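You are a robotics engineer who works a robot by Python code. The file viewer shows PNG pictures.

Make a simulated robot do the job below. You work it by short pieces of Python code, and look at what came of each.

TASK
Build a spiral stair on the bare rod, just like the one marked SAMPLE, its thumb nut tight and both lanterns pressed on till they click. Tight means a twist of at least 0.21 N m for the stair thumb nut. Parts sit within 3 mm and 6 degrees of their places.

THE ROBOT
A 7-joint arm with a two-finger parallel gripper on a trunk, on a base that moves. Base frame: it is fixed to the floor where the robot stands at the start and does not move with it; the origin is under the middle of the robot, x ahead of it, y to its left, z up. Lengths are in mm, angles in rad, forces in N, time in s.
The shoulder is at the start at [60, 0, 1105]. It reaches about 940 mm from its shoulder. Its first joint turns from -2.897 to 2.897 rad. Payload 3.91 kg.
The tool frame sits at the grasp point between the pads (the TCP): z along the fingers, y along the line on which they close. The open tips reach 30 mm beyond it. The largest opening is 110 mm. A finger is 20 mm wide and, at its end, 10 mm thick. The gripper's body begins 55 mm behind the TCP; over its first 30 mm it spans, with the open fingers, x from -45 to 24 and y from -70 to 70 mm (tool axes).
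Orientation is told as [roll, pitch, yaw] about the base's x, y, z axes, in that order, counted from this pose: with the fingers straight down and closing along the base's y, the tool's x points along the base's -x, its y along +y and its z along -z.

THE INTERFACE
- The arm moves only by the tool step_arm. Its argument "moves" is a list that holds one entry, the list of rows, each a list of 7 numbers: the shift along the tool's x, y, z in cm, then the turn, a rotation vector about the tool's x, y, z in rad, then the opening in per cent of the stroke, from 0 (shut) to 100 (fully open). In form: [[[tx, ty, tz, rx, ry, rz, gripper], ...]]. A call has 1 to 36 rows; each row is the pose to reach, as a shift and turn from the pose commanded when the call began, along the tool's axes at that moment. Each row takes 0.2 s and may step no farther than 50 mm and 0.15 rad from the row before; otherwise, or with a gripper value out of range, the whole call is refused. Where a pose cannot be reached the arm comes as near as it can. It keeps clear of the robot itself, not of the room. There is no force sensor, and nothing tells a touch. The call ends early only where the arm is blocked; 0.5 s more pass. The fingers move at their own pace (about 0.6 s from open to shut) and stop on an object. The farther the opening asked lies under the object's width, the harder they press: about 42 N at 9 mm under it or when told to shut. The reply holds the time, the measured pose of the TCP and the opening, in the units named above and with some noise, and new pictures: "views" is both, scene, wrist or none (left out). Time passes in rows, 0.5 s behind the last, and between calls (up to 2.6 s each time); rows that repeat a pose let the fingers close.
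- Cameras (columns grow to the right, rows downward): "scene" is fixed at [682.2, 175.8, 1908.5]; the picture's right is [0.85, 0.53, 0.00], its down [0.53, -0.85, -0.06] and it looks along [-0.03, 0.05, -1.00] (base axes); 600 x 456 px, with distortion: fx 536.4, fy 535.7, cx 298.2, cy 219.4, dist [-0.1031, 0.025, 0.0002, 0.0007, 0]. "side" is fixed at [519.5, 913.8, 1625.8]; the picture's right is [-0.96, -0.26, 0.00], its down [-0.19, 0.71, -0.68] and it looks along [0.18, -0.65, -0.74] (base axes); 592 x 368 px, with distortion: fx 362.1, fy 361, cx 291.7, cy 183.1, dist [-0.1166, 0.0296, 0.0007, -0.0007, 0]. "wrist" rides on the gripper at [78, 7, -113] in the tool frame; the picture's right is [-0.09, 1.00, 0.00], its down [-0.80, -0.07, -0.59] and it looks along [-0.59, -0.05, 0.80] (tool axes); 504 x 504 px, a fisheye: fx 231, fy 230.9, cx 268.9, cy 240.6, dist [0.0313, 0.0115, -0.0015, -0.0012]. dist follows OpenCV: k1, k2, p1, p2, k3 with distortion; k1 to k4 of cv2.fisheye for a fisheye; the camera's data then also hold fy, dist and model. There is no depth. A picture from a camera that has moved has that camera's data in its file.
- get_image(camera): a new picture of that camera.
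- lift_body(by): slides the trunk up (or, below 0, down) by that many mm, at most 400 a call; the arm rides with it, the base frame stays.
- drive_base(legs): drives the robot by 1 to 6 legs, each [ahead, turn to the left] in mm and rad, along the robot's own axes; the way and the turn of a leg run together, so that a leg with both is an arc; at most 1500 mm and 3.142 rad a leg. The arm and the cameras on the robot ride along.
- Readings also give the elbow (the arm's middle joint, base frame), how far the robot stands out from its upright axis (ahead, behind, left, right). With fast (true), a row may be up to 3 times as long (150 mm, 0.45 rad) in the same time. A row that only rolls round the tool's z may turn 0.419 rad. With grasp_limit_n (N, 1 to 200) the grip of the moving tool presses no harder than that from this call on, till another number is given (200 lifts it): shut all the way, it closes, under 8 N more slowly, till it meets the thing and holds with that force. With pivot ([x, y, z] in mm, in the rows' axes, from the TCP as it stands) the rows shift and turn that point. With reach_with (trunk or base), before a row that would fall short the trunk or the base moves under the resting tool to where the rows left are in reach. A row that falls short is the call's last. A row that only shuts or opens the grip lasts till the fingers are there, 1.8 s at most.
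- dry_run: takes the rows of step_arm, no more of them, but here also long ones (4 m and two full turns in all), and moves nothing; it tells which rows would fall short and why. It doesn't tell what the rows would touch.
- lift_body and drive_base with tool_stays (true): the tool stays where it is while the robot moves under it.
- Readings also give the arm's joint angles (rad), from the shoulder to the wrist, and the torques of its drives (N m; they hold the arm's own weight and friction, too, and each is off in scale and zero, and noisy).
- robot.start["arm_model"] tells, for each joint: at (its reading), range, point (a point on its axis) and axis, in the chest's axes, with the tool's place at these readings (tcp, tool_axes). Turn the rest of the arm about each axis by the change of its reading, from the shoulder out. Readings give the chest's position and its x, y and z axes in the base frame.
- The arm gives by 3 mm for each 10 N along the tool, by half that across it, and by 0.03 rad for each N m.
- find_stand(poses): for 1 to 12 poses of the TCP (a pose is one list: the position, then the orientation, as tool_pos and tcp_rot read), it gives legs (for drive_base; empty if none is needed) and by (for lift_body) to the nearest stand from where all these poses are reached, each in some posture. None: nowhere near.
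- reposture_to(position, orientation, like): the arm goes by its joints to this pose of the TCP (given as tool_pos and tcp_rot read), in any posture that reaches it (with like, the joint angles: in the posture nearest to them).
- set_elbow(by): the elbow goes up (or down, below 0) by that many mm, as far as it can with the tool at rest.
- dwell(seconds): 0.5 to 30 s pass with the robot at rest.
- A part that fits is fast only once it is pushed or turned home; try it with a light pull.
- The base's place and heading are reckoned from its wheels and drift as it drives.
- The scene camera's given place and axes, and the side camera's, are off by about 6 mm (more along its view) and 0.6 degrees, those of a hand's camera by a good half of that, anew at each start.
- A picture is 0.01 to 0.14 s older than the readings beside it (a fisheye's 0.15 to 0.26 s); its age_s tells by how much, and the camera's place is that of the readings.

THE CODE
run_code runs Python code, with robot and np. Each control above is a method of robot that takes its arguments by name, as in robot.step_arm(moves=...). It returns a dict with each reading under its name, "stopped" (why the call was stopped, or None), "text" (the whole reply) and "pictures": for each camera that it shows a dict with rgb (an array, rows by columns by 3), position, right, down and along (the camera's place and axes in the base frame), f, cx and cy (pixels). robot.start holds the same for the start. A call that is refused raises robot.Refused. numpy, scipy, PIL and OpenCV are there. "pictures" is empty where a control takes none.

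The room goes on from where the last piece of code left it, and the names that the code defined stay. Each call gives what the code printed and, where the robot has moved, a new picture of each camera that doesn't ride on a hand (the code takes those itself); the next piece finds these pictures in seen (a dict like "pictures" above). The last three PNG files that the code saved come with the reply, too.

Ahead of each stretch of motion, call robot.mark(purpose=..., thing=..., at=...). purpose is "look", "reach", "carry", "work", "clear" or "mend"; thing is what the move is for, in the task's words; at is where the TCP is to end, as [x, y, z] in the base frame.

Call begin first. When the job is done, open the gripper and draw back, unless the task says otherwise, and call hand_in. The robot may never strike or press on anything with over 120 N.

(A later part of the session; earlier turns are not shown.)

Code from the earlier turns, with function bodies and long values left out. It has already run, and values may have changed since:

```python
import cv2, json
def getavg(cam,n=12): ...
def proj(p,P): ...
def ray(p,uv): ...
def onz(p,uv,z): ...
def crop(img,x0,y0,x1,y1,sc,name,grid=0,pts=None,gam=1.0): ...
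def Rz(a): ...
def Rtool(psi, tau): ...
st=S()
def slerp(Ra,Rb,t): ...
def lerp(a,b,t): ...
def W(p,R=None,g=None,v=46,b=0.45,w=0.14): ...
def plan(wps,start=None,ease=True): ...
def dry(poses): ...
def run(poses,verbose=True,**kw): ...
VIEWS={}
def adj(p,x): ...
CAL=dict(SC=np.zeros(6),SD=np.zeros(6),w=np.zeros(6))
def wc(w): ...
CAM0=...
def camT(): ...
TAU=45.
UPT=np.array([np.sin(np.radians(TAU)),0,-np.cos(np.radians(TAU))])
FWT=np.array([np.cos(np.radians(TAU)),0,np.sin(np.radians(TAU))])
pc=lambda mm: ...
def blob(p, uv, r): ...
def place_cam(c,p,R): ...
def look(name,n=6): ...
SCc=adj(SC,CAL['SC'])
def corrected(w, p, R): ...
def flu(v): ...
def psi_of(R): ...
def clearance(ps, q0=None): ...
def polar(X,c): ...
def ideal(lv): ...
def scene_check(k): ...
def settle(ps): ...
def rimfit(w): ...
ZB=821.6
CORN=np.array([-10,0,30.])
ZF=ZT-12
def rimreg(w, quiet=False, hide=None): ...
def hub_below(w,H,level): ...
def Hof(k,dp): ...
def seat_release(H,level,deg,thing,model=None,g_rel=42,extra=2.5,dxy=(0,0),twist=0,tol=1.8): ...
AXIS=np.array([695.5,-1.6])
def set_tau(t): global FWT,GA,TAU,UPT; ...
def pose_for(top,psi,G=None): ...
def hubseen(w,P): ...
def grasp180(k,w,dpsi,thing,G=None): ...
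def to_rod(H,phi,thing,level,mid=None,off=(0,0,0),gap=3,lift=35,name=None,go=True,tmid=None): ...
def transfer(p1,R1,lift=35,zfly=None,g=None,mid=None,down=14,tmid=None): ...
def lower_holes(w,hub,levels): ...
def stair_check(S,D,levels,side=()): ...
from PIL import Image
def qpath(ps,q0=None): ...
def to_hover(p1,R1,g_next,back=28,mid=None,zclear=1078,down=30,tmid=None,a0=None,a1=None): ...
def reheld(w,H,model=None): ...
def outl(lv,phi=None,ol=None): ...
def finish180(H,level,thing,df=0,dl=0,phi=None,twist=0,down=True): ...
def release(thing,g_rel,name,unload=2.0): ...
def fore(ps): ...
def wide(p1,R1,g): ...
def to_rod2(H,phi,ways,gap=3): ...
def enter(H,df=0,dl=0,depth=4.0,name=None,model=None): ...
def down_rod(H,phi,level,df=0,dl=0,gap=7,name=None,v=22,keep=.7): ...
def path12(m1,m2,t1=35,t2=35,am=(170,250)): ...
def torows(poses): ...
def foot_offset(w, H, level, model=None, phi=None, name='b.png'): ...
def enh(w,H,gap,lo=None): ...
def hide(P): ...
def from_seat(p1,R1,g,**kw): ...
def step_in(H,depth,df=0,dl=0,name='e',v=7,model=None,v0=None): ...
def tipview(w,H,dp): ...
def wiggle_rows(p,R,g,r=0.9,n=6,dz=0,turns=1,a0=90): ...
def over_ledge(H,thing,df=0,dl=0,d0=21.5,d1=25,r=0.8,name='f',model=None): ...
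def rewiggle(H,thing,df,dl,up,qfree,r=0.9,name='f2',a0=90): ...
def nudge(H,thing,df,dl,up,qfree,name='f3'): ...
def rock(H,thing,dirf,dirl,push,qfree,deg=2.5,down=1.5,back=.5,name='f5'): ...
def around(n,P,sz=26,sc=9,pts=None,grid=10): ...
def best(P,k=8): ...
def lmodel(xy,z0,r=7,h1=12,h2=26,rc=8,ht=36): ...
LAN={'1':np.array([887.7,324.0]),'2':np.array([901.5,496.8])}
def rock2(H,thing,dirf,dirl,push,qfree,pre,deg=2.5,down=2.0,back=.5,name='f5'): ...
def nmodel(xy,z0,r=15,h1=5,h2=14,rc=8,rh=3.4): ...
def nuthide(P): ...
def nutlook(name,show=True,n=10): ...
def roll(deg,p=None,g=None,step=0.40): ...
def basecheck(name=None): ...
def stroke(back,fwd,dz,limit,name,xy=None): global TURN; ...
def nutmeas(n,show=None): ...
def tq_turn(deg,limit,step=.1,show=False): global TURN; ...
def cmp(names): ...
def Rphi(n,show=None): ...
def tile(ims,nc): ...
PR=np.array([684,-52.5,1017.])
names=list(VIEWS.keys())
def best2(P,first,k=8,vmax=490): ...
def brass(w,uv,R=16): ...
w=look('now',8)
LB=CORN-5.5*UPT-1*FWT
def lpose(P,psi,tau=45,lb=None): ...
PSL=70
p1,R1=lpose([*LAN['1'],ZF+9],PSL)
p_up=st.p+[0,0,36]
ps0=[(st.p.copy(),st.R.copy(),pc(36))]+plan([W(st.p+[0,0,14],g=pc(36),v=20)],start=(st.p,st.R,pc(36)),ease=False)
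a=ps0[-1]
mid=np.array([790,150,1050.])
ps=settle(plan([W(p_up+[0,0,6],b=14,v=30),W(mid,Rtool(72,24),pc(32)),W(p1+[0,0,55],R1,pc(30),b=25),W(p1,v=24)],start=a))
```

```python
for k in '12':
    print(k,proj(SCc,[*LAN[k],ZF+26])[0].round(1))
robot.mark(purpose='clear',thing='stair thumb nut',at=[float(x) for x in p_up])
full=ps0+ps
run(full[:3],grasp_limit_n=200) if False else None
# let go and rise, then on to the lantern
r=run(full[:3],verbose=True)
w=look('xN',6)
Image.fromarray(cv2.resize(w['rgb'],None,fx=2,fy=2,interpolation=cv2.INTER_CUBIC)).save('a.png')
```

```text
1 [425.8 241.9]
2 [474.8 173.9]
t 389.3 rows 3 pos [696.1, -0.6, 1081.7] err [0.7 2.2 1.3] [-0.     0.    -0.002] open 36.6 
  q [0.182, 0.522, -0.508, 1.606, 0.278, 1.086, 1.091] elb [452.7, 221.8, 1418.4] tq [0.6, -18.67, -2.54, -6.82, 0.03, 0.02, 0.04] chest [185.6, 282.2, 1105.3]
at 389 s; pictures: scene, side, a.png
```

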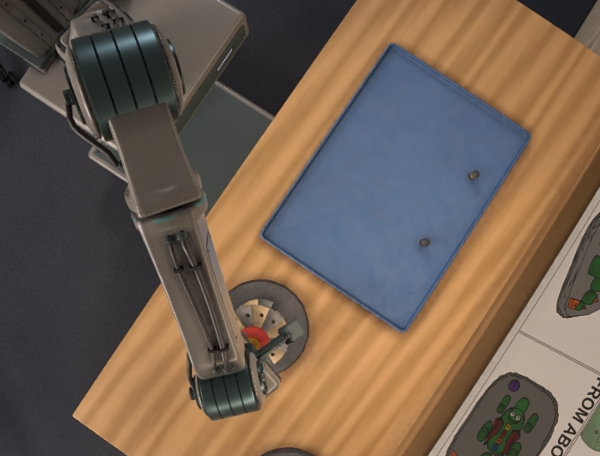

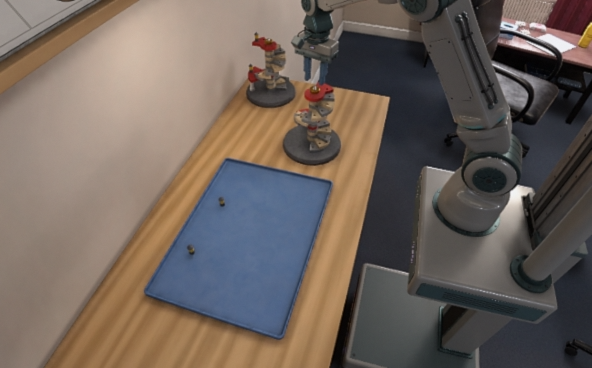

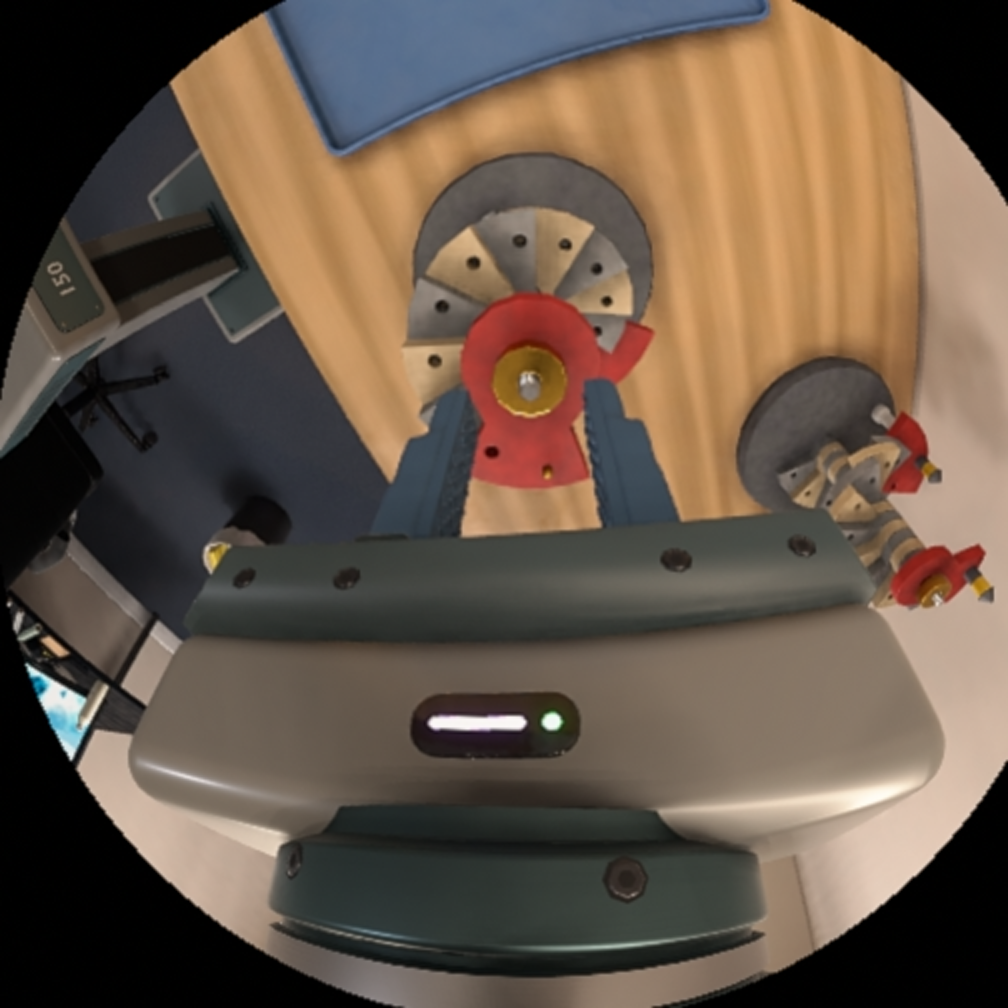

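```python
robot.mark(purpose='reach',thing='lantern',at=[float(x) for x in p1])
r=run(full[3:])
w=look('hA',8)
S=getavg('scene',12);D=getavg('side',12)
c=wc(w)
a=around('hA',np.array([*LAN['1'],ZF+20]),sz=55,sc=8,pts=lmodel(LAN['1'],ZF),grid=20)
Image.fromarray(a).save('a.png')
u0,v0=proj(SCc,[*AXIS,950])[0].round().astype(int)
crop(S['f32'],u0-65,v0-70,u0+65,v0+60,7,'b.png',20)
print(w['devs'].round(3))
```

```text
t 392.2 rows 14 pos [882.6, 311.4, 847.3] err [-0.6 -0.3 -0.9] [0.001 0.    0.002] open 30.5 
  q [0.175, 1.089, 0.019, 1.398, 1.103, 0.874, 0.895] elb [595.1, 214.5, 1246.4] tq [0.43, -26.49, 0.64, -5.46, 0.61, 0.46, 0.03] chest [185.6, 282.2, 1104.8]
[[ 0.357 -1.052 -0.46  -0.001 -0.     0.   ]
 [-0.605 -0.25  -0.851  0.001  0.     0.002]
 [-0.62  -0.489 -1.343 -0.001  0.     0.001]
 [ 0.     0.     0.     0.     0.     0.   ]]
at 392 s; pictures: scene, side, a.png, b.png
```

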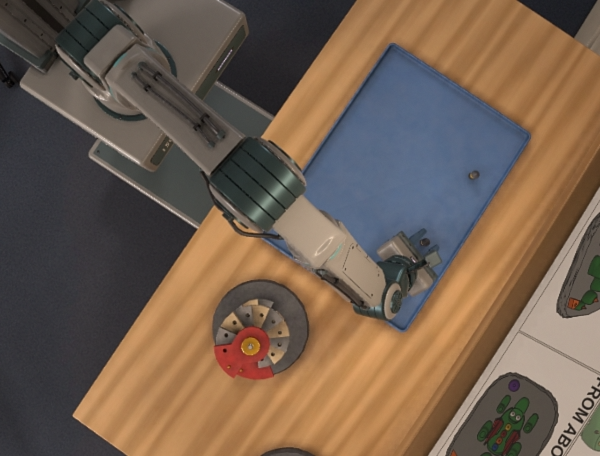

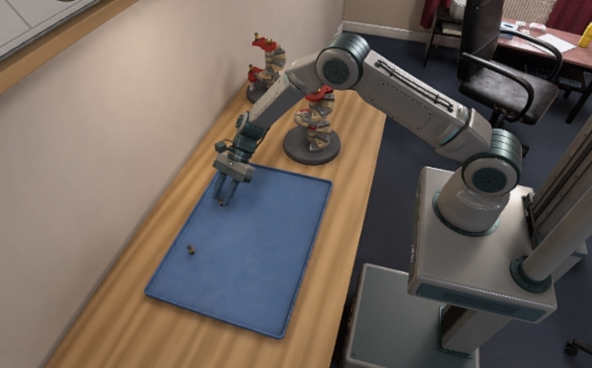

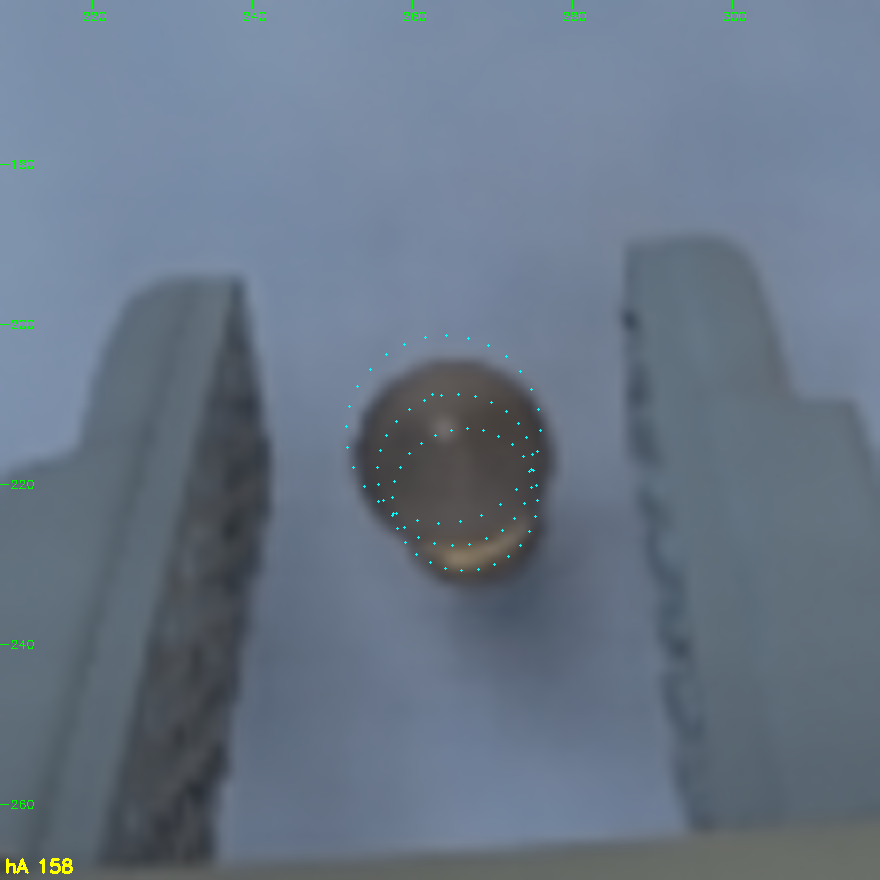

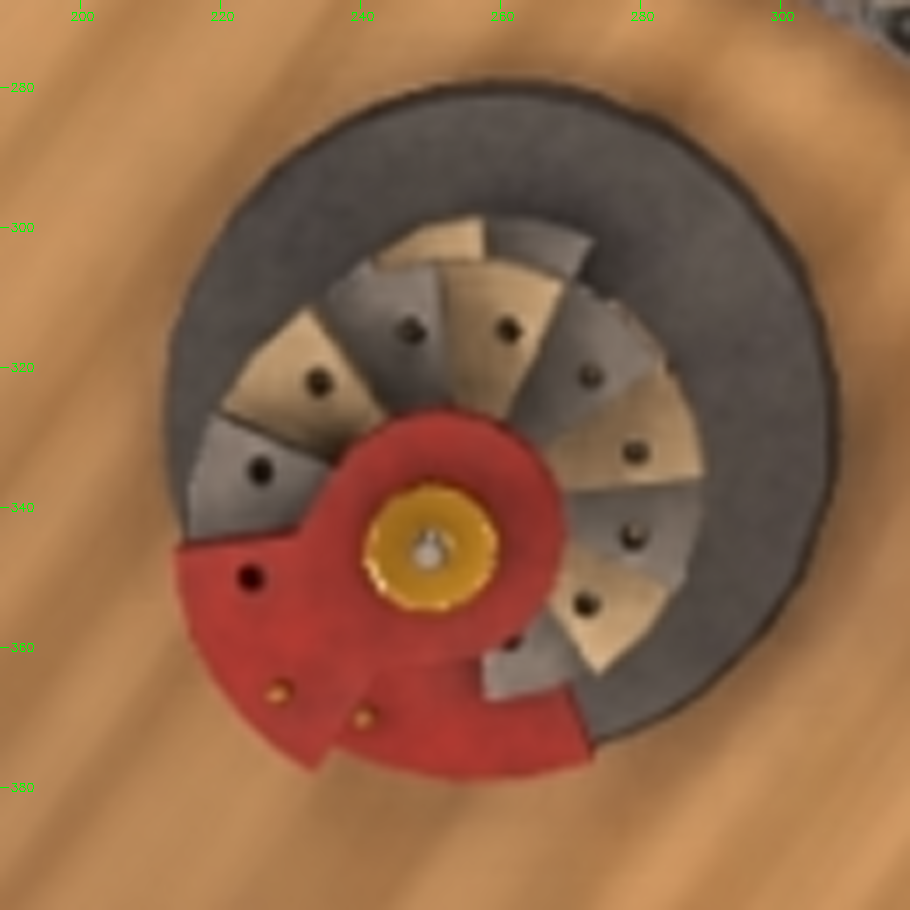

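```python
stair_check(S,D,range(8,16))
for nm,uv,z in (('R',(228.3,366.6),1017),('L',(240.4,370.0),897)):
    I=S['f32'];u,v=int(round(uv[0])),int(round(uv[1]));J=I[v-4:v+5,u-4:u+5];m=(J[...,1]-J[...,2])/(J.sum(2)+30);m=np.clip(m-np.median(m)-.02,0,1)
    Y,X=np.mgrid[v-4:v+5,u-4:u+5];c_=np.array([(m*X).sum(),(m*Y).sum()])/m.sum();P=onz(SCc,c_,z)[0];print(nm,c_.round(2),P.round(1),polar(P,AXIS+[0,-.8]))
print('rod',onz(SCc,(249.5,346.3),1034)[0])
from scipy.ndimage import map_coordinates
from scipy.optimize import least_squares
def edgefit(w,uv,r0,angs,dr=3.0,chan=None):
    # sub-pixel edge points round a centre: steepest colour change along each spoke
    I=cv2.GaussianBlur(w['f32'],(0,0),.5);out=[]
    for a in np.radians(angs):
        rr=np.arange(r0-dr,r0+dr,.1);xs=uv[0]+rr*np.cos(a);ys=uv[1]+rr*np.sin(a)
        pr=np.stack([map_coordinates(I[...,k],[ys,xs],order=3,mode='nearest') for k in range(3)],1) if False else np.stack([map_coordinates(I[int(uv[1])-30:int(uv[1])+30,int(uv[0])-30:int(uv[0])+30,k],[ys-int(uv[1])+30,xs-int(uv[0])+30],order=3,mode='nearest') for k in range(3)],1)
        d=np.linalg.norm(np.gradient(pr,axis=0),axis=1);i=d.argmax();wt=np.clip(d-.6*d[i],0,None)*(np.abs(np.arange(len(d))-i)<15);r_=(wt*rr).sum()/wt.sum()
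        out.append([uv[0]+r_*np.cos(a),uv[1]+r_*np.sin(a)])
    return np.array(out)
def ringfit(c,E,z,r=None):
    P=onz(c,E,z)[:,:2];x0=np.r_[P.mean(0),7.]
    f=lambda x:np.linalg.norm(P-x[:2],axis=1)-(x[2] if r is None else r)
    s=least_squares(f,x0,loss='soft_l1',f_scale=.15);return s.x,np.std(f(s.x))
E=edgefit(w,(265.2,216.5),12.2,np.arange(140,390,8));x,e=ringfit(c,E,ZF+26);print('cap',x,e)
E2=edgefit(w,(266.5,223),10,np.arange(25,135,8),dr=2.5);print('foot',ringfit(c,E2,ZF,6.5),ringfit(c,E2,ZF,7))
pe,Re=w['pose'];ft=Re.T@(np.r_[x[:2],ZF]-pe);print('foot in tool flu',flu(ft-CORN))
# finger inner tip corners
cT=camT()
for uv in ((238.7,194.2),(286.8,189.7)):
    r_=ray(cT,uv)[0];t=(30-cT['position'][2])/r_[2];print((cT['position']+t*r_).round(1))
crop(w['f32'],230,185,300,250,12,'a.png',10,np.r_[E,E2],gam=.7)
```

```text
8 [-0.5 -0. ] [45.2, 345.37] ideal 344.6 
9 [-0.5 -0.6] [45.5, 14.99] ideal 14.6 
10 [-0.3 -0.2] [46.1, 45.42] ideal 44.6 
11 [-0.8 -0.7] [45.75, 75.59] ideal 74.6 
12 [-0.4 -0.1] [46.71, 104.81] ideal 104.6 
13 [ 0.7 -0.3] [45.8, 133.53] ideal 134.6 
14 [ 0.3 -0.3] [45.8, 163.86] ideal 164.6 
15 [0.1 0.3] [45.52, 193.35] ideal 194.6 
R [228.35 366.61] [ 683.3  -51.9 1017. ] (np.float64(51.04), np.float64(256.13))
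L [240.73 369.96] [706.4 -75.2 897. ] (np.float64(73.65), np.float64(278.48))
rod [ 694.83672188   -1.02416119 1034.        ]
cap [887.61754683 321.52013682   8.2023024 ] 0.11117791716319064
foot (array([886.52802931, 323.42093705,   7.        ]), np.float64(0.42635437133788023)) (array([886.69228543, 323.98960335,   7.        ]), np.float64(0.3870666956060346))
foot in tool flu [ -2.84329598  -0.80404109 -13.86010295]
[  9.3 -16.   30. ]
[ 9.6 16.3 30. ]
at 392 s; pictures: a.png
```

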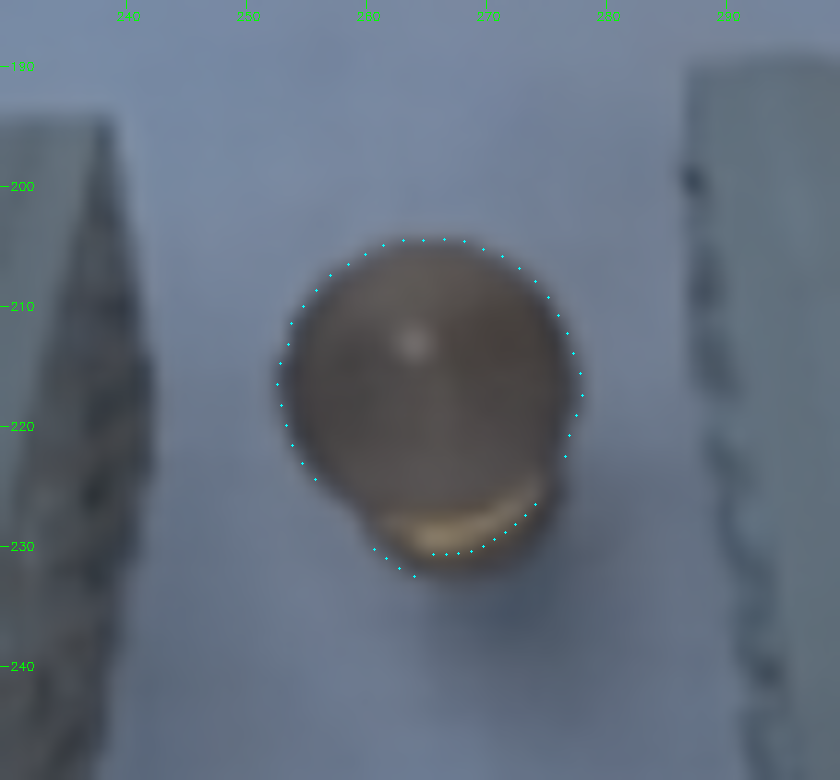

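```python
LB=CORN-5.0*UPT-0.5*FWT+np.array([0,.15,0])
LAN['1']=x[:2].copy()
pg,Rg=lpose([*LAN['1'],ZF],PSL);pg,Rg=corrected(w,pg,Rg);print(pg-st.p)
robot.mark(purpose='reach',thing='lantern',at=[float(v) for v in pg])
ps=plan([W(pg,Rg,pc(23),v=6)],ease=False)+[(pg,Rg,0.)]
r=run(ps,grasp_limit_n=42)
w=look('gA',8);c=wc(w)
crop(w['f32'],225,180,305,260,11,'a.png',10,gam=.7)
print(w['devs'].round(3))
```

```text
[-0.200948   -2.43595733 -8.86416764]
t 393.5 rows 3 pos [882.9, 308.5, 838.4] err [-0.1 -0.7 -0.9] [0.001 0.    0.002] open 14.5 
  q [0.182, 1.108, 0.021, 1.388, 1.107, 0.873, 0.883] elb [597.6, 210.6, 1237.7] tq [0.29, -25.91, 0.55, -5.22, 0.45, 0.54, 0.09] chest [185.4, 282.3, 1104.8]
[[ 2.034  0.581  0.638 -0.    -0.002  0.001]
 [-0.104 -0.714 -0.887  0.001  0.     0.002]
 [-0.469 -1.257 -1.078  0.001  0.    -0.001]
 [ 0.     0.     0.     0.     0.     0.   ]]
at 394 s; pictures: scene, side, a.png
```

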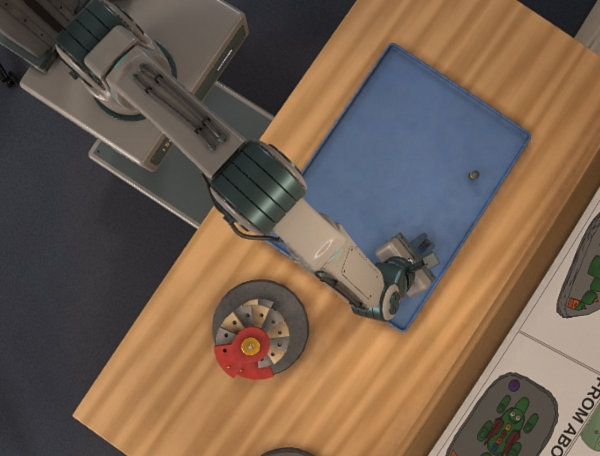

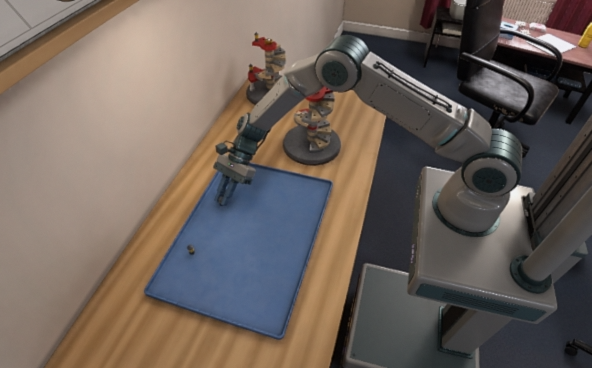

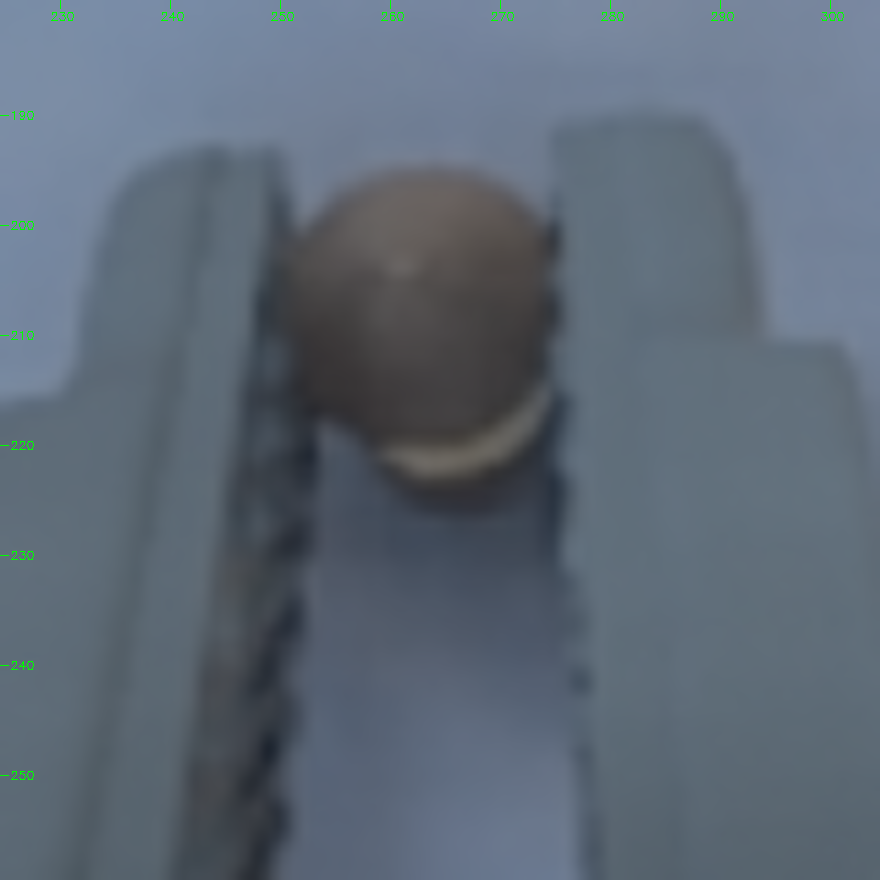

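```python
def camH(): return adj(place_cam(CAM0,np.zeros(3),Rtool(0,TAU)),CAL['w'])   # hand frame: forward, left, up from the TCP
cH=camH();print(cH['position'])
pe,Re=w['pose'];zf=ZF-pe[2];print('floor rel TCP',zf)
E=edgefit(w,(263.3,207.2),12.6,np.r_[np.arange(205,335,6),130,135,140],dr=2.5);xc,e=ringfit(cH,E,zf+26,8.2);print('cap',xc,e,ringfit(cH,E,zf+26))
print('apex',onz(cH,(260.8,203.6),zf+35.5)[0])
w0=VIEWS['hA'];z0=ZF-w0['pose'][0][2]
E0=edgefit(w0,(265.2,216.5),12.2,np.arange(140,390,8));print('before: cap',ringfit(cH,E0,z0+26),'apex',onz(cH,(264.0,213.0),z0+35.5)[0])
# foot's lower edge
print('foot edge before',onz(cH,(266.5,232.6),z0)[0],'after',onz(cH,(265.7,226.6),zf)[0])
print('glass edge before',onz(cH,(266.2,230.6),z0+12)[0],'after',onz(cH,(264.8,223.3),zf+12)[0])
a=crop(w['f32'],240,185,290,235,14,None,10,proj(cH,lmodel(xc,zf,r=6.5,rc=8.2,ht=35.5)),gam=.6)
x0_=ringfit(cH,E0,z0+26)[0]
b=crop(w0['f32'],240,194,290,244,14,None,10,proj(cH,lmodel(x0_,z0,r=6.5,rc=8.2,ht=35.5)),gam=.6)
Image.fromarray(np.hstack([a,b])).save('a.png')
```

```text
[-26.77929335  -9.5137831  130.13111793]
floor rel TCP -33.634773874163784
cap [15.24852872 -0.32660001  7.        ] 0.3856503603911071 (array([14.67173699, -0.41372352,  8.74177545]), np.float64(0.2832990374786438))
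apex [14.48892219  0.20390718  1.86522613]
before: cap (array([11.29122873, -0.80232031,  8.2026832 ]), np.float64(0.11124639611534244)) apex [11.01390397 -0.78026837 -6.64843888]
foot edge before [  5.2872106    0.50465285 -42.14843888] after [  8.16605188   0.3162208  -33.63477387]
glass edge before [  4.50656843  -0.06992907 -30.14843888] after [  7.92380372   0.06392965 -21.63477387]
at 394 s; pictures: a.png
```

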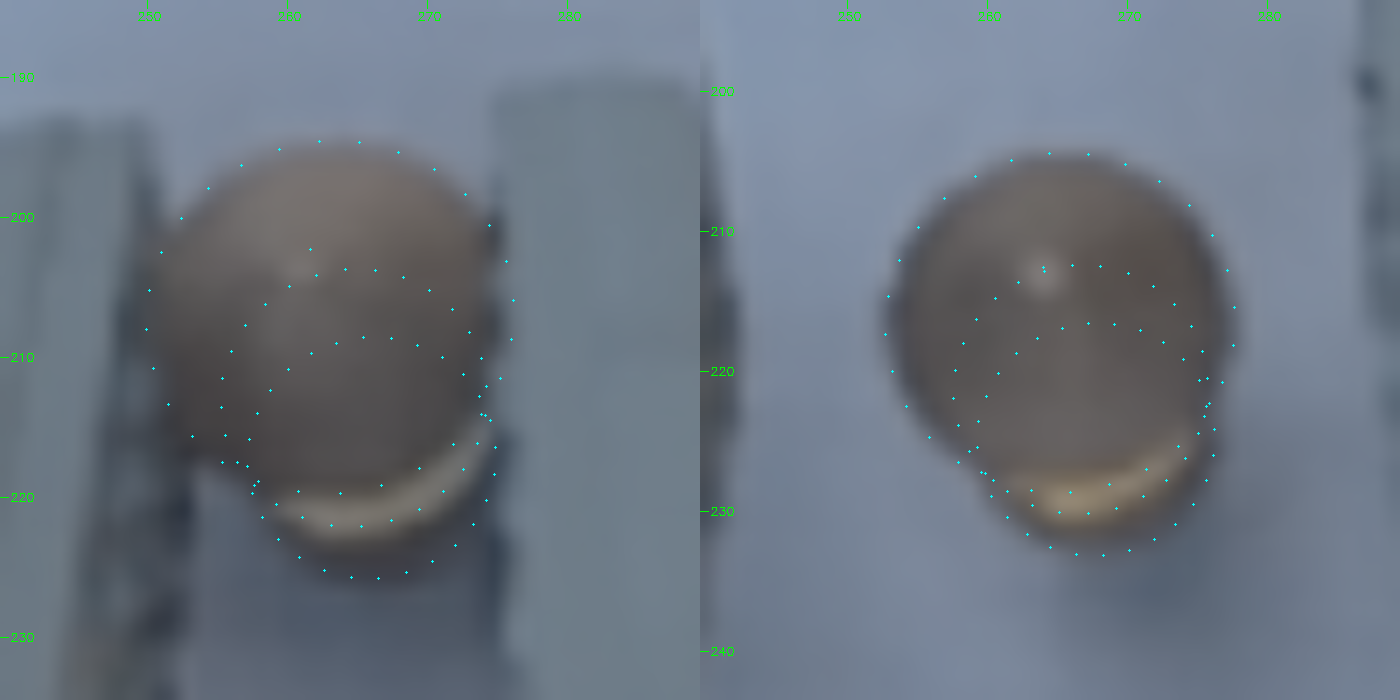

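```python
HL=np.array([14.7,-.1,zf])          # lantern foot in the hand frame (forward,left,up)
def hpose(P,psi,hl=None):
    hl=HL if hl is None else hl
    return np.array(P,float)-Rz(psi)@hl,Rtool(psi,TAU)
def sector(a0,a1,r,z0,z1):
    return np.array([[AXIS[0]+r_*np.cos(a),AXIS[1]+r_*np.sin(a),z] for a in np.radians(np.arange(a0,a1+.1,3)) for r_ in np.arange(r,10,-6) for z in (z0,(z0+z1)/2,z1)])
print('R corners',[polar(onz(SCc,uv,1013.6)[0],AXIS) for uv in((233.5,377.6),(213.8,345.7))],'L corner',polar(onz(SCc,(273.3,375.7),893.6)[0],AXIS))
ST=np.vstack([sector(ideal(lv)-12,ideal(lv)+24,64,ZB+12*lv-12,ZB+12*lv) for lv in range(7,16)]+[sector(213,276,66,1001.6,1013.6),sector(0,360,31,1001.6,1013.6),sector(0,360,16,1013,1035),np.array([[683.3,-52,1022]])])
from scipy.spatial import cKDTree
def handpts(g,lant=None):
    fp=[[x_,s*(g*.55+y_),z_] for x_ in(-10,0,10) for s in(-1,1) for y_ in(0,10) for z_ in np.arange(30,-56,-8)]
    fp+=[[x_,s*(g*.55+22),z_] for x_ in(-12,12) for s in(-1,1) for z_ in np.arange(-5,-56,-8)]
    bp=[[x_,y_,z_] for x_ in(-45,-10,26) for y_ in np.linspace(-75,75,16) for z_ in(-55,-70,-85,-100,-115,-140)]
    cp=[[x_,y_,z_] for x_ in(40,55,75,92,106) for y_ in(-12,7,26) for z_ in(-100,-125,-143)]
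    return np.array(fp,float),np.array(bp,float),np.array(cp,float)
def stclear(ps,tree,lant=True):
    o=[];pv=(st.p,st.R,st.g)
    for q in ps:
        for t in (.33,.67,1):
            p,R,g=lerp(pv,q,t);g=max(g,13.5)
            d=[tree.query(p+P@R.T)[0].min() for P in handpts(g)]
            if lant:
                Lm=lmodel(HL[:2],HL[2])@Rtool(0,TAU);d.append(tree.query(p+Lm@R.T)[0].min())
            o.append(d)
        pv=q
    return np.array(o).min(0).round(0)
TREE=cKDTree(ST)
PINL=np.array([706.5,-75.3,ZB+72]);fw=Rz(PSL)@[1,0,0]
ph,Rh=hpose(PINL+[0,0,40],PSL)
up=np.array([0,0,1.])
ps=settle(plan([W(st.p+[0,0,55],b=25,v=40),W([790,90,1110]),W(ph-fw*48+up*165,b=40),W(ph-fw*42+up*45,b=15),W(ph+up*8,b=5,v=30),W(ph,Rh,v=20)]))
print(len(ps),stclear(ps,TREE),clearance(ps));print(dry(ps))
for p,R,g in ps: print((p+Rz(PSL)@HL).round(0),end=' ')
```

```text
R corners [(np.float64(62.31), np.float64(274.39)), (np.float64(62.0), np.float64(214.1))] L corner (np.float64(85.36), np.float64(323.56))
21 [17. 36. 79. 23.] ('forearm 159 body 74 fingers 58 ikerr 0.0', array([0.96, 1.  , 0.16, 1.17, 0.54, 1.43, 0.85]))
every row is in reach
[888. 323. 829.] [884. 313. 869.] [871. 283. 900.] [858. 252. 931.] [845. 221. 961.] [831. 190. 992.] [ 817.  156. 1020.] [ 802.  121. 1044.] [ 785.   84. 1064.] [ 767.   44. 1079.] [ 748.    4. 1086.] [ 729.  -37. 1090.] [ 710.  -79. 1094.] [ 692. -115. 1081.] [ 691. -117. 1036.] [ 692. -115.  991.] [698. -99. 963.] [706. -78. 944.] [706. -76. 937.] [706. -75. 934.] [706. -75. 934.]
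at 394 s; pictures: scene, side
```

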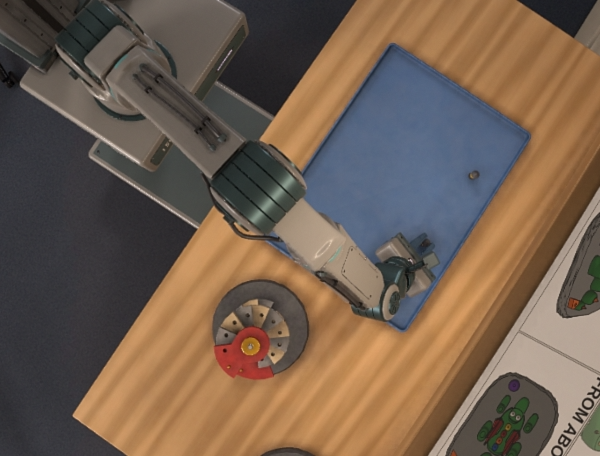

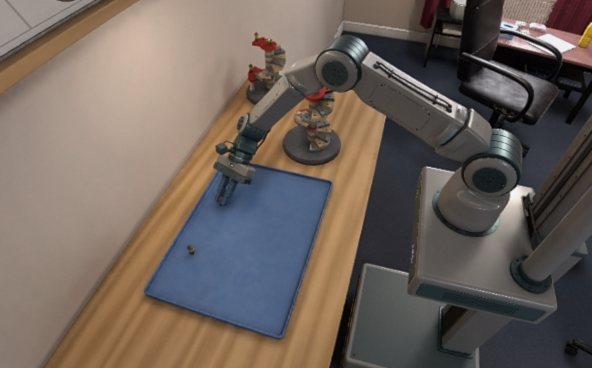

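```python
ps=settle(plan([W(st.p+[0,0,55],b=25,v=40),W([790,90,1105]),W(ph-fw*56+up*155,b=40),W(ph-fw*48+up*38,b=15,v=38),W(ph+up*7,b=5,v=26),W(ph,Rh,v=20)]))
print(len(ps),stclear(ps,TREE))
robot.mark(purpose='carry',thing='lantern',at=[float(v) for v in ph-up*32])
r=run(ps)
w=look('rA',10);c=wc(w)
Image.fromarray(cv2.resize(w['rgb'],None,fx=2,fy=2,interpolation=cv2.INTER_CUBIC)).save('a.png')
crop(w['f32'],225,180,305,260,11,'b.png',10,proj(c,[PINL,PINL+up*7]),gam=.7)
print(w['devs'].round(3))
```

```text
22 [18. 36. 79. 26.]
t 398.1 rows 22 pos [703.4, -87.4, 966.9] err [ 2.   1.7 -0.3] [0.001 0.    0.002] open 14.5 
  q [0.768, 1.005, -0.204, 1.18, 0.799, 1.536, 0.71] elb [481.8, 36.2, 1275.0] tq [0.38, -26.55, -1.0, -5.99, 0.59, 0.61, 0.07] chest [185.0, 281.6, 1105.9]
[[ 2.483  1.889  1.493 -0.    -0.002  0.001]
 [ 2.022  1.679 -0.335  0.001  0.     0.002]
 [ 0.436  1.649  0.919  0.    -0.001  0.002]
 [ 0.     0.     0.     0.     0.     0.   ]]
at 398 s; pictures: scene, side, a.png, b.png
```

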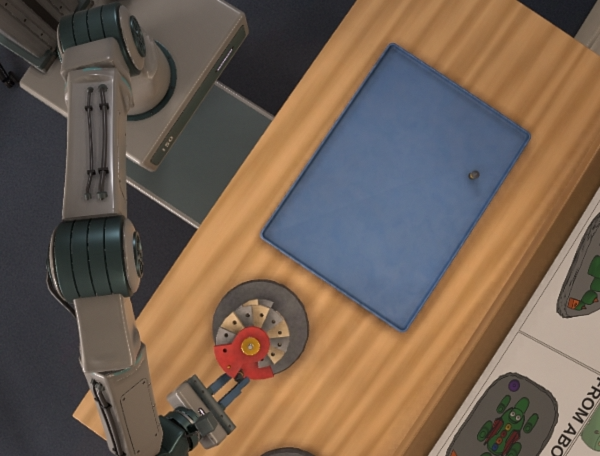

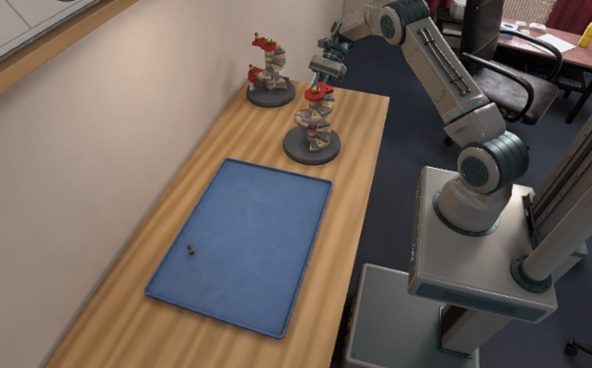

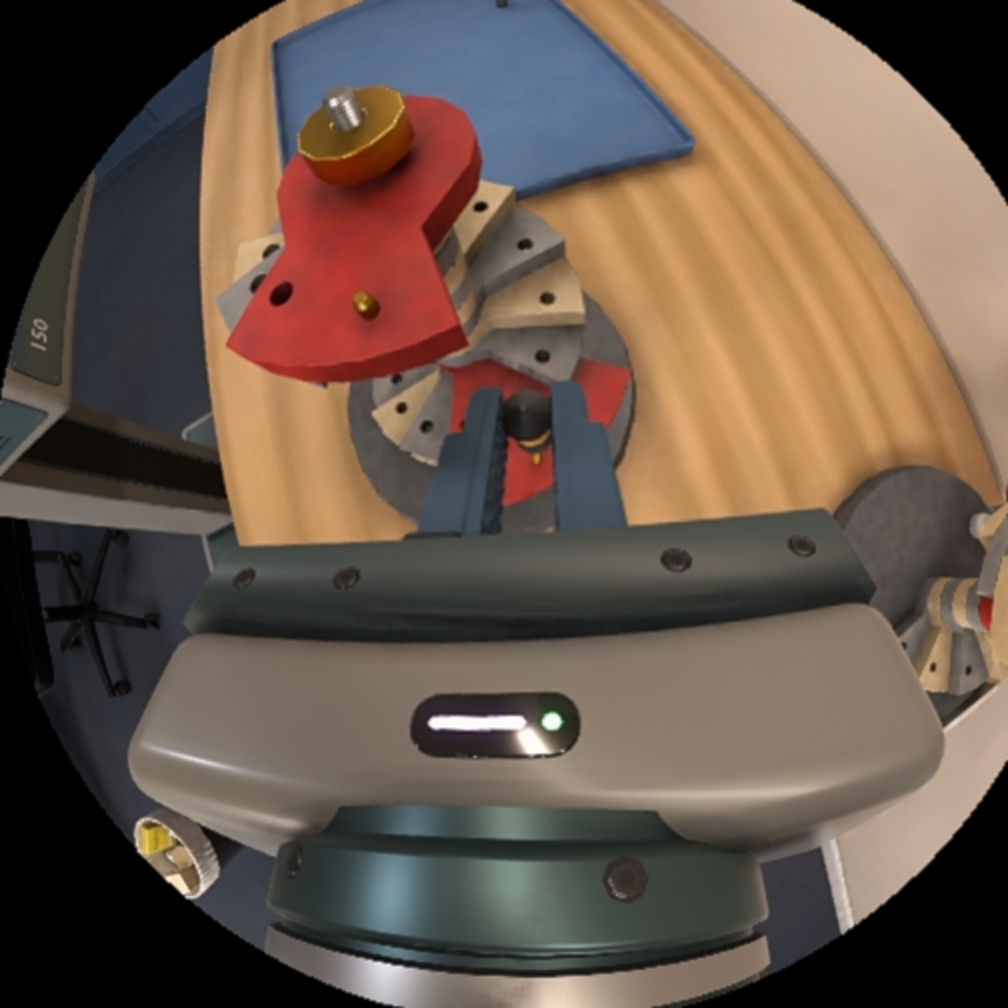

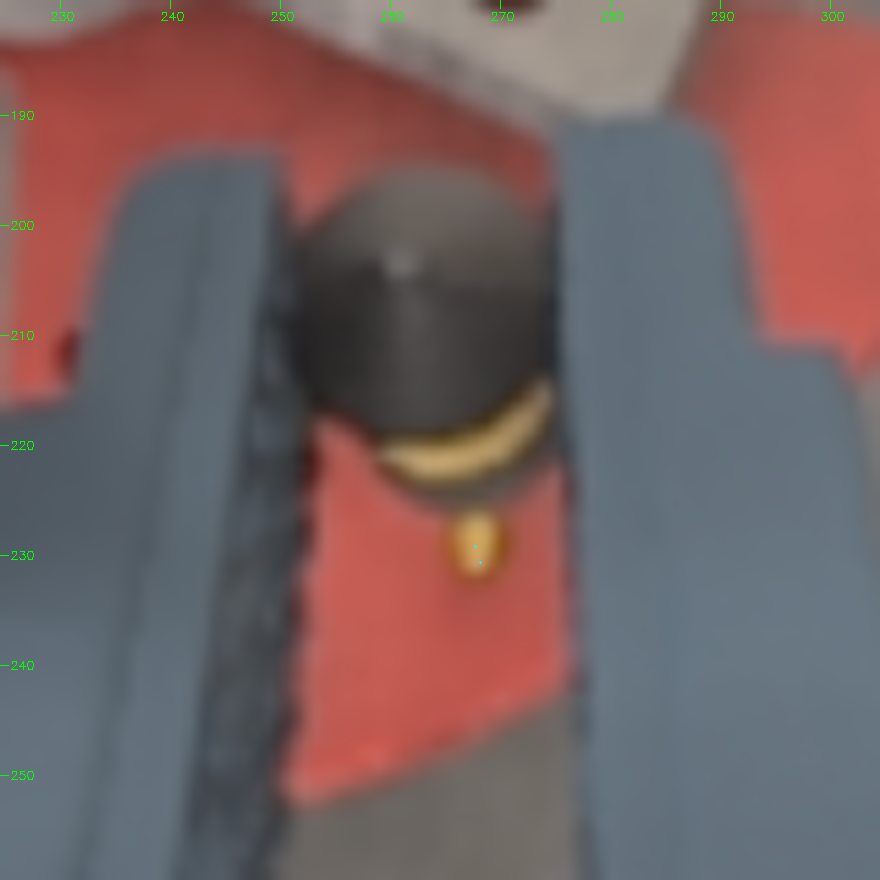

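```python
pe,Re=w['pose'];zp=PINL[2]-pe[2];print('landing rel TCP',zp,'foot',HL)
I=w['f32'];m=(I[...,1]-I[...,2])/(I.sum(2)+30)
np.set_printoptions(linewidth=220)
print(np.arange(262,275));print((m[223:237,262:275]*100).round().astype(int))
mm=cv2.resize(m[218:242,256:280].astype(np.float32),None,fx=30,fy=30,interpolation=cv2.INTER_CUBIC)
a=crop(w['f32'],256,218,280,242,30,None,5,gam=.8)
Image.fromarray(np.hstack([a,np.dstack([np.clip(mm*1500,0,255).astype(np.uint8)]*3)])).save('a.png')
E=edgefit(w,(263.3,207.2),12.6,np.r_[np.arange(215,325,6),128,132],dr=2.5);print('cap',ringfit(cH,E,HL[2]+26),ringfit(cH,E,HL[2]+26,8.2))
E2=edgefit(w,(265.7,217.3),9.2,np.r_[30,36,42,48,54,104,110,116,122,128,134,140,146,152],dr=1.6);print('foot',ringfit(cH,E2,HL[2]),ringfit(cH,E2,HL[2],6.5))
crop(w['f32'],240,188,290,238,16,'b.png',10,np.r_[E,E2],gam=.7)
for uv in ((267.9,229.7),): print('pin base',onz(cH,uv,zp)[0],onz(c,uv,PINL[2])[0])
```

```text
landing rel TCP -74.1428052702712 foot [ 14.7         -0.1        -33.63477387]
[262 263 264 265 266 267 268 269 270 271 272 273 274]
[[12 12 13 13 13 12 10  8  5  3  2  2  1]
 [ 6  7  8  8  7  6  5  4  2  2  2  2  2]
 [ 2  3  3  4  5  6  7  5  4  2  2  2  2]
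 [ 2  2  3  5  9 11 12 11  8  4  3  2  2]
 [ 2  3  4  7 13 15 14 14 13  6  3  2  2]
 [ 3  3  5 10 15 17 17 17 17  9  4  3  2]
 [ 3  3  5 11 17 18 18 18 19  9  4  3  2]
 [ 3  3  5  9 16 17 16 18 17  8  4  3  2]
 [ 3  3  4  7 12 14 13 15 11  6  3  3  2]
 [ 3  3  3  4  8 11 12 11  6  4  3  3  2]
 [ 3  3  3  3  4  5  6  5  4  3  3  2  2]
 [ 3  3  2  2  3  3  3  3  3  3  3  2  2]
 [ 3  3  2  2  2  3  3  3  3  2  3  2  2]
 [ 3  3  3  2  2  2  2  2  3  3  3  2  2]]
cap (array([14.95254982, -0.58317341,  8.52346016]), np.float64(0.289462025544722)) (array([15.27339785, -0.44622992,  7.        ]), np.float64(0.34939774822386344))
foot (array([15.15195896, -0.66756642,  6.90478933]), np.float64(0.07869021420930929)) (array([14.61354163, -0.63824149,  7.        ]), np.float64(0.11216714056605685))
pin base [ 13.80436634   0.93774954 -74.14280527] [706.60809607 -74.44172847 893.6       ]
at 398 s; pictures: a.png, b.png
```

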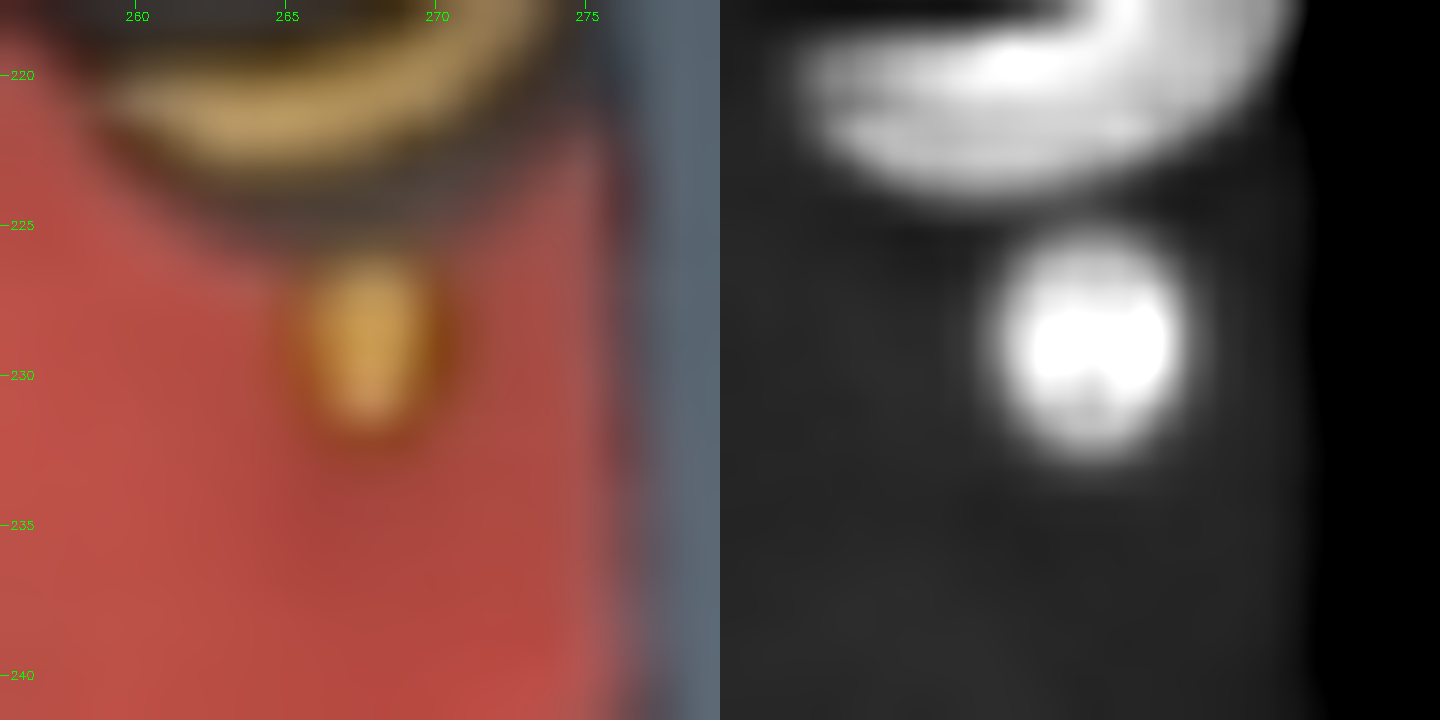

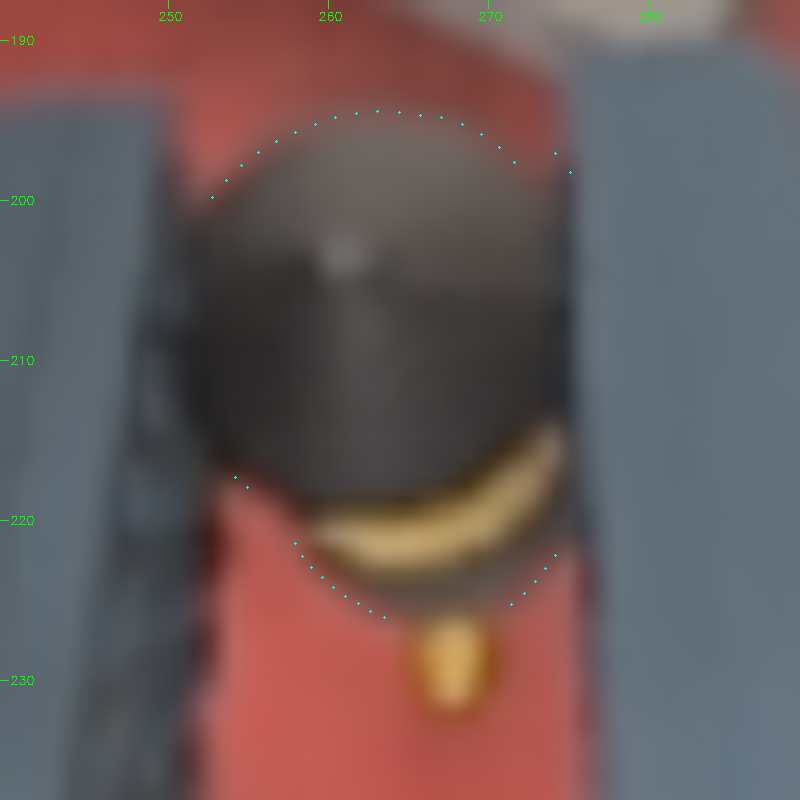

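```python
HL=np.array([15.0,-.6,HL[2]])
FE={'h7':((271.3,178),905.6,3.5),'h8':((273.7,149),917.6,3.7),'h9':((262.5,122),929.6,3.7),'h3':((213.8,213.3),869.6,3.2),'h2':((200.7,204),857.6,3.)}
def feats(w,ref=None):
    c=wc(w);o={}
    for k,(uv,z,r_) in FE.items():
        if ref is not None: uv=proj(c,ref[k])[0]
        try:
            u,d=blob(w,uv,r_);u,d=blob(w,u,r_);o[k]=onz(c,u,z)[0]
        except Exception as e: pass
    return o
REF=feats(w);print({k:(v.round(1),polar(v,AXIS)) for k,v in REF.items()})
PINW=onz(c,(267.9,229.6),PINL[2])[0]
pt,Rt=hpose(PINW+up*10.5,PSL);pt,Rt=corrected(w,pt,Rt);print(Rz(-PSL)@(pt-st.p))
robot.mark(purpose='carry',thing='lantern',at=[float(v) for v in pt])
ps=settle(plan([W(pt+up*14,v=16,b=4),W(pt,Rt,v=12)]))
r=run(ps)
w=look('eA',10);c=wc(w);F=feats(w,REF)
for k in F: print(k,(Rz(-PSL)@(F[k]-REF[k])).round(2))
pe,Re=w['pose'];print('foot-pin',Rz(-PSL)@(pe+Rz(PSL)@HL-PINW));print(w['devs'].round(3))
crop(w['f32'],170,100,340,270,5,'a.png',20,proj(c,np.array(list(F.values()))),gam=.7)
```

```text
{'h7': (array([727.9, -34.2, 905.6]), (np.float64(45.93), np.float64(314.79))), 'h8': (array([739.6, -14.2, 917.6]), (np.float64(45.88), np.float64(344.04))), 'h9': (array([740. ,   9.3, 929.6]), (np.float64(45.81), np.float64(13.7))), 'h3': (array([661.4, -28.8, 869.6]), (np.float64(43.62), np.float64(218.54))), 'h2': (array([649.3,  -7.1, 857.6]), (np.float64(46.5), np.float64(186.85)))}
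[ -1.07456936   1.49908548 -30.0080314 ]
t 399.3 rows 5 pos [701.2, -89.6, 938.9] err [ 1.6 -0.   1.7] [0.001 0.    0.002] open 14.5 
  q [0.775, 1.051, -0.199, 1.178, 0.803, 1.503, 0.681] elb [484.2, 29.0, 1260.7] tq [0.48, -26.93, -1.06, -5.96, 0.54, 0.64, 0.07] chest [185.1, 281.4, 1105.9]
h7 [-2.53 -0.6   0.  ]
h8 [-2.86 -0.46  0.  ]
h9 [-3.55 -0.63  0.  ]
h3 [-1.51 -0.59  0.  ]
h2 [-1.56 -0.73  0.  ]
foot-pin [-0.89241472 -0.1659597  10.848924  ]
[[ 2.637  1.312  0.313 -0.    -0.002  0.   ]
 [ 1.598 -0.024  1.673  0.001  0.     0.002]
 [ 0.068  0.363  1.504 -0.    -0.     0.001]
 [ 0.     0.     0.     0.     0.     0.   ]]
at 399 s; pictures: scene, side, a.png
```

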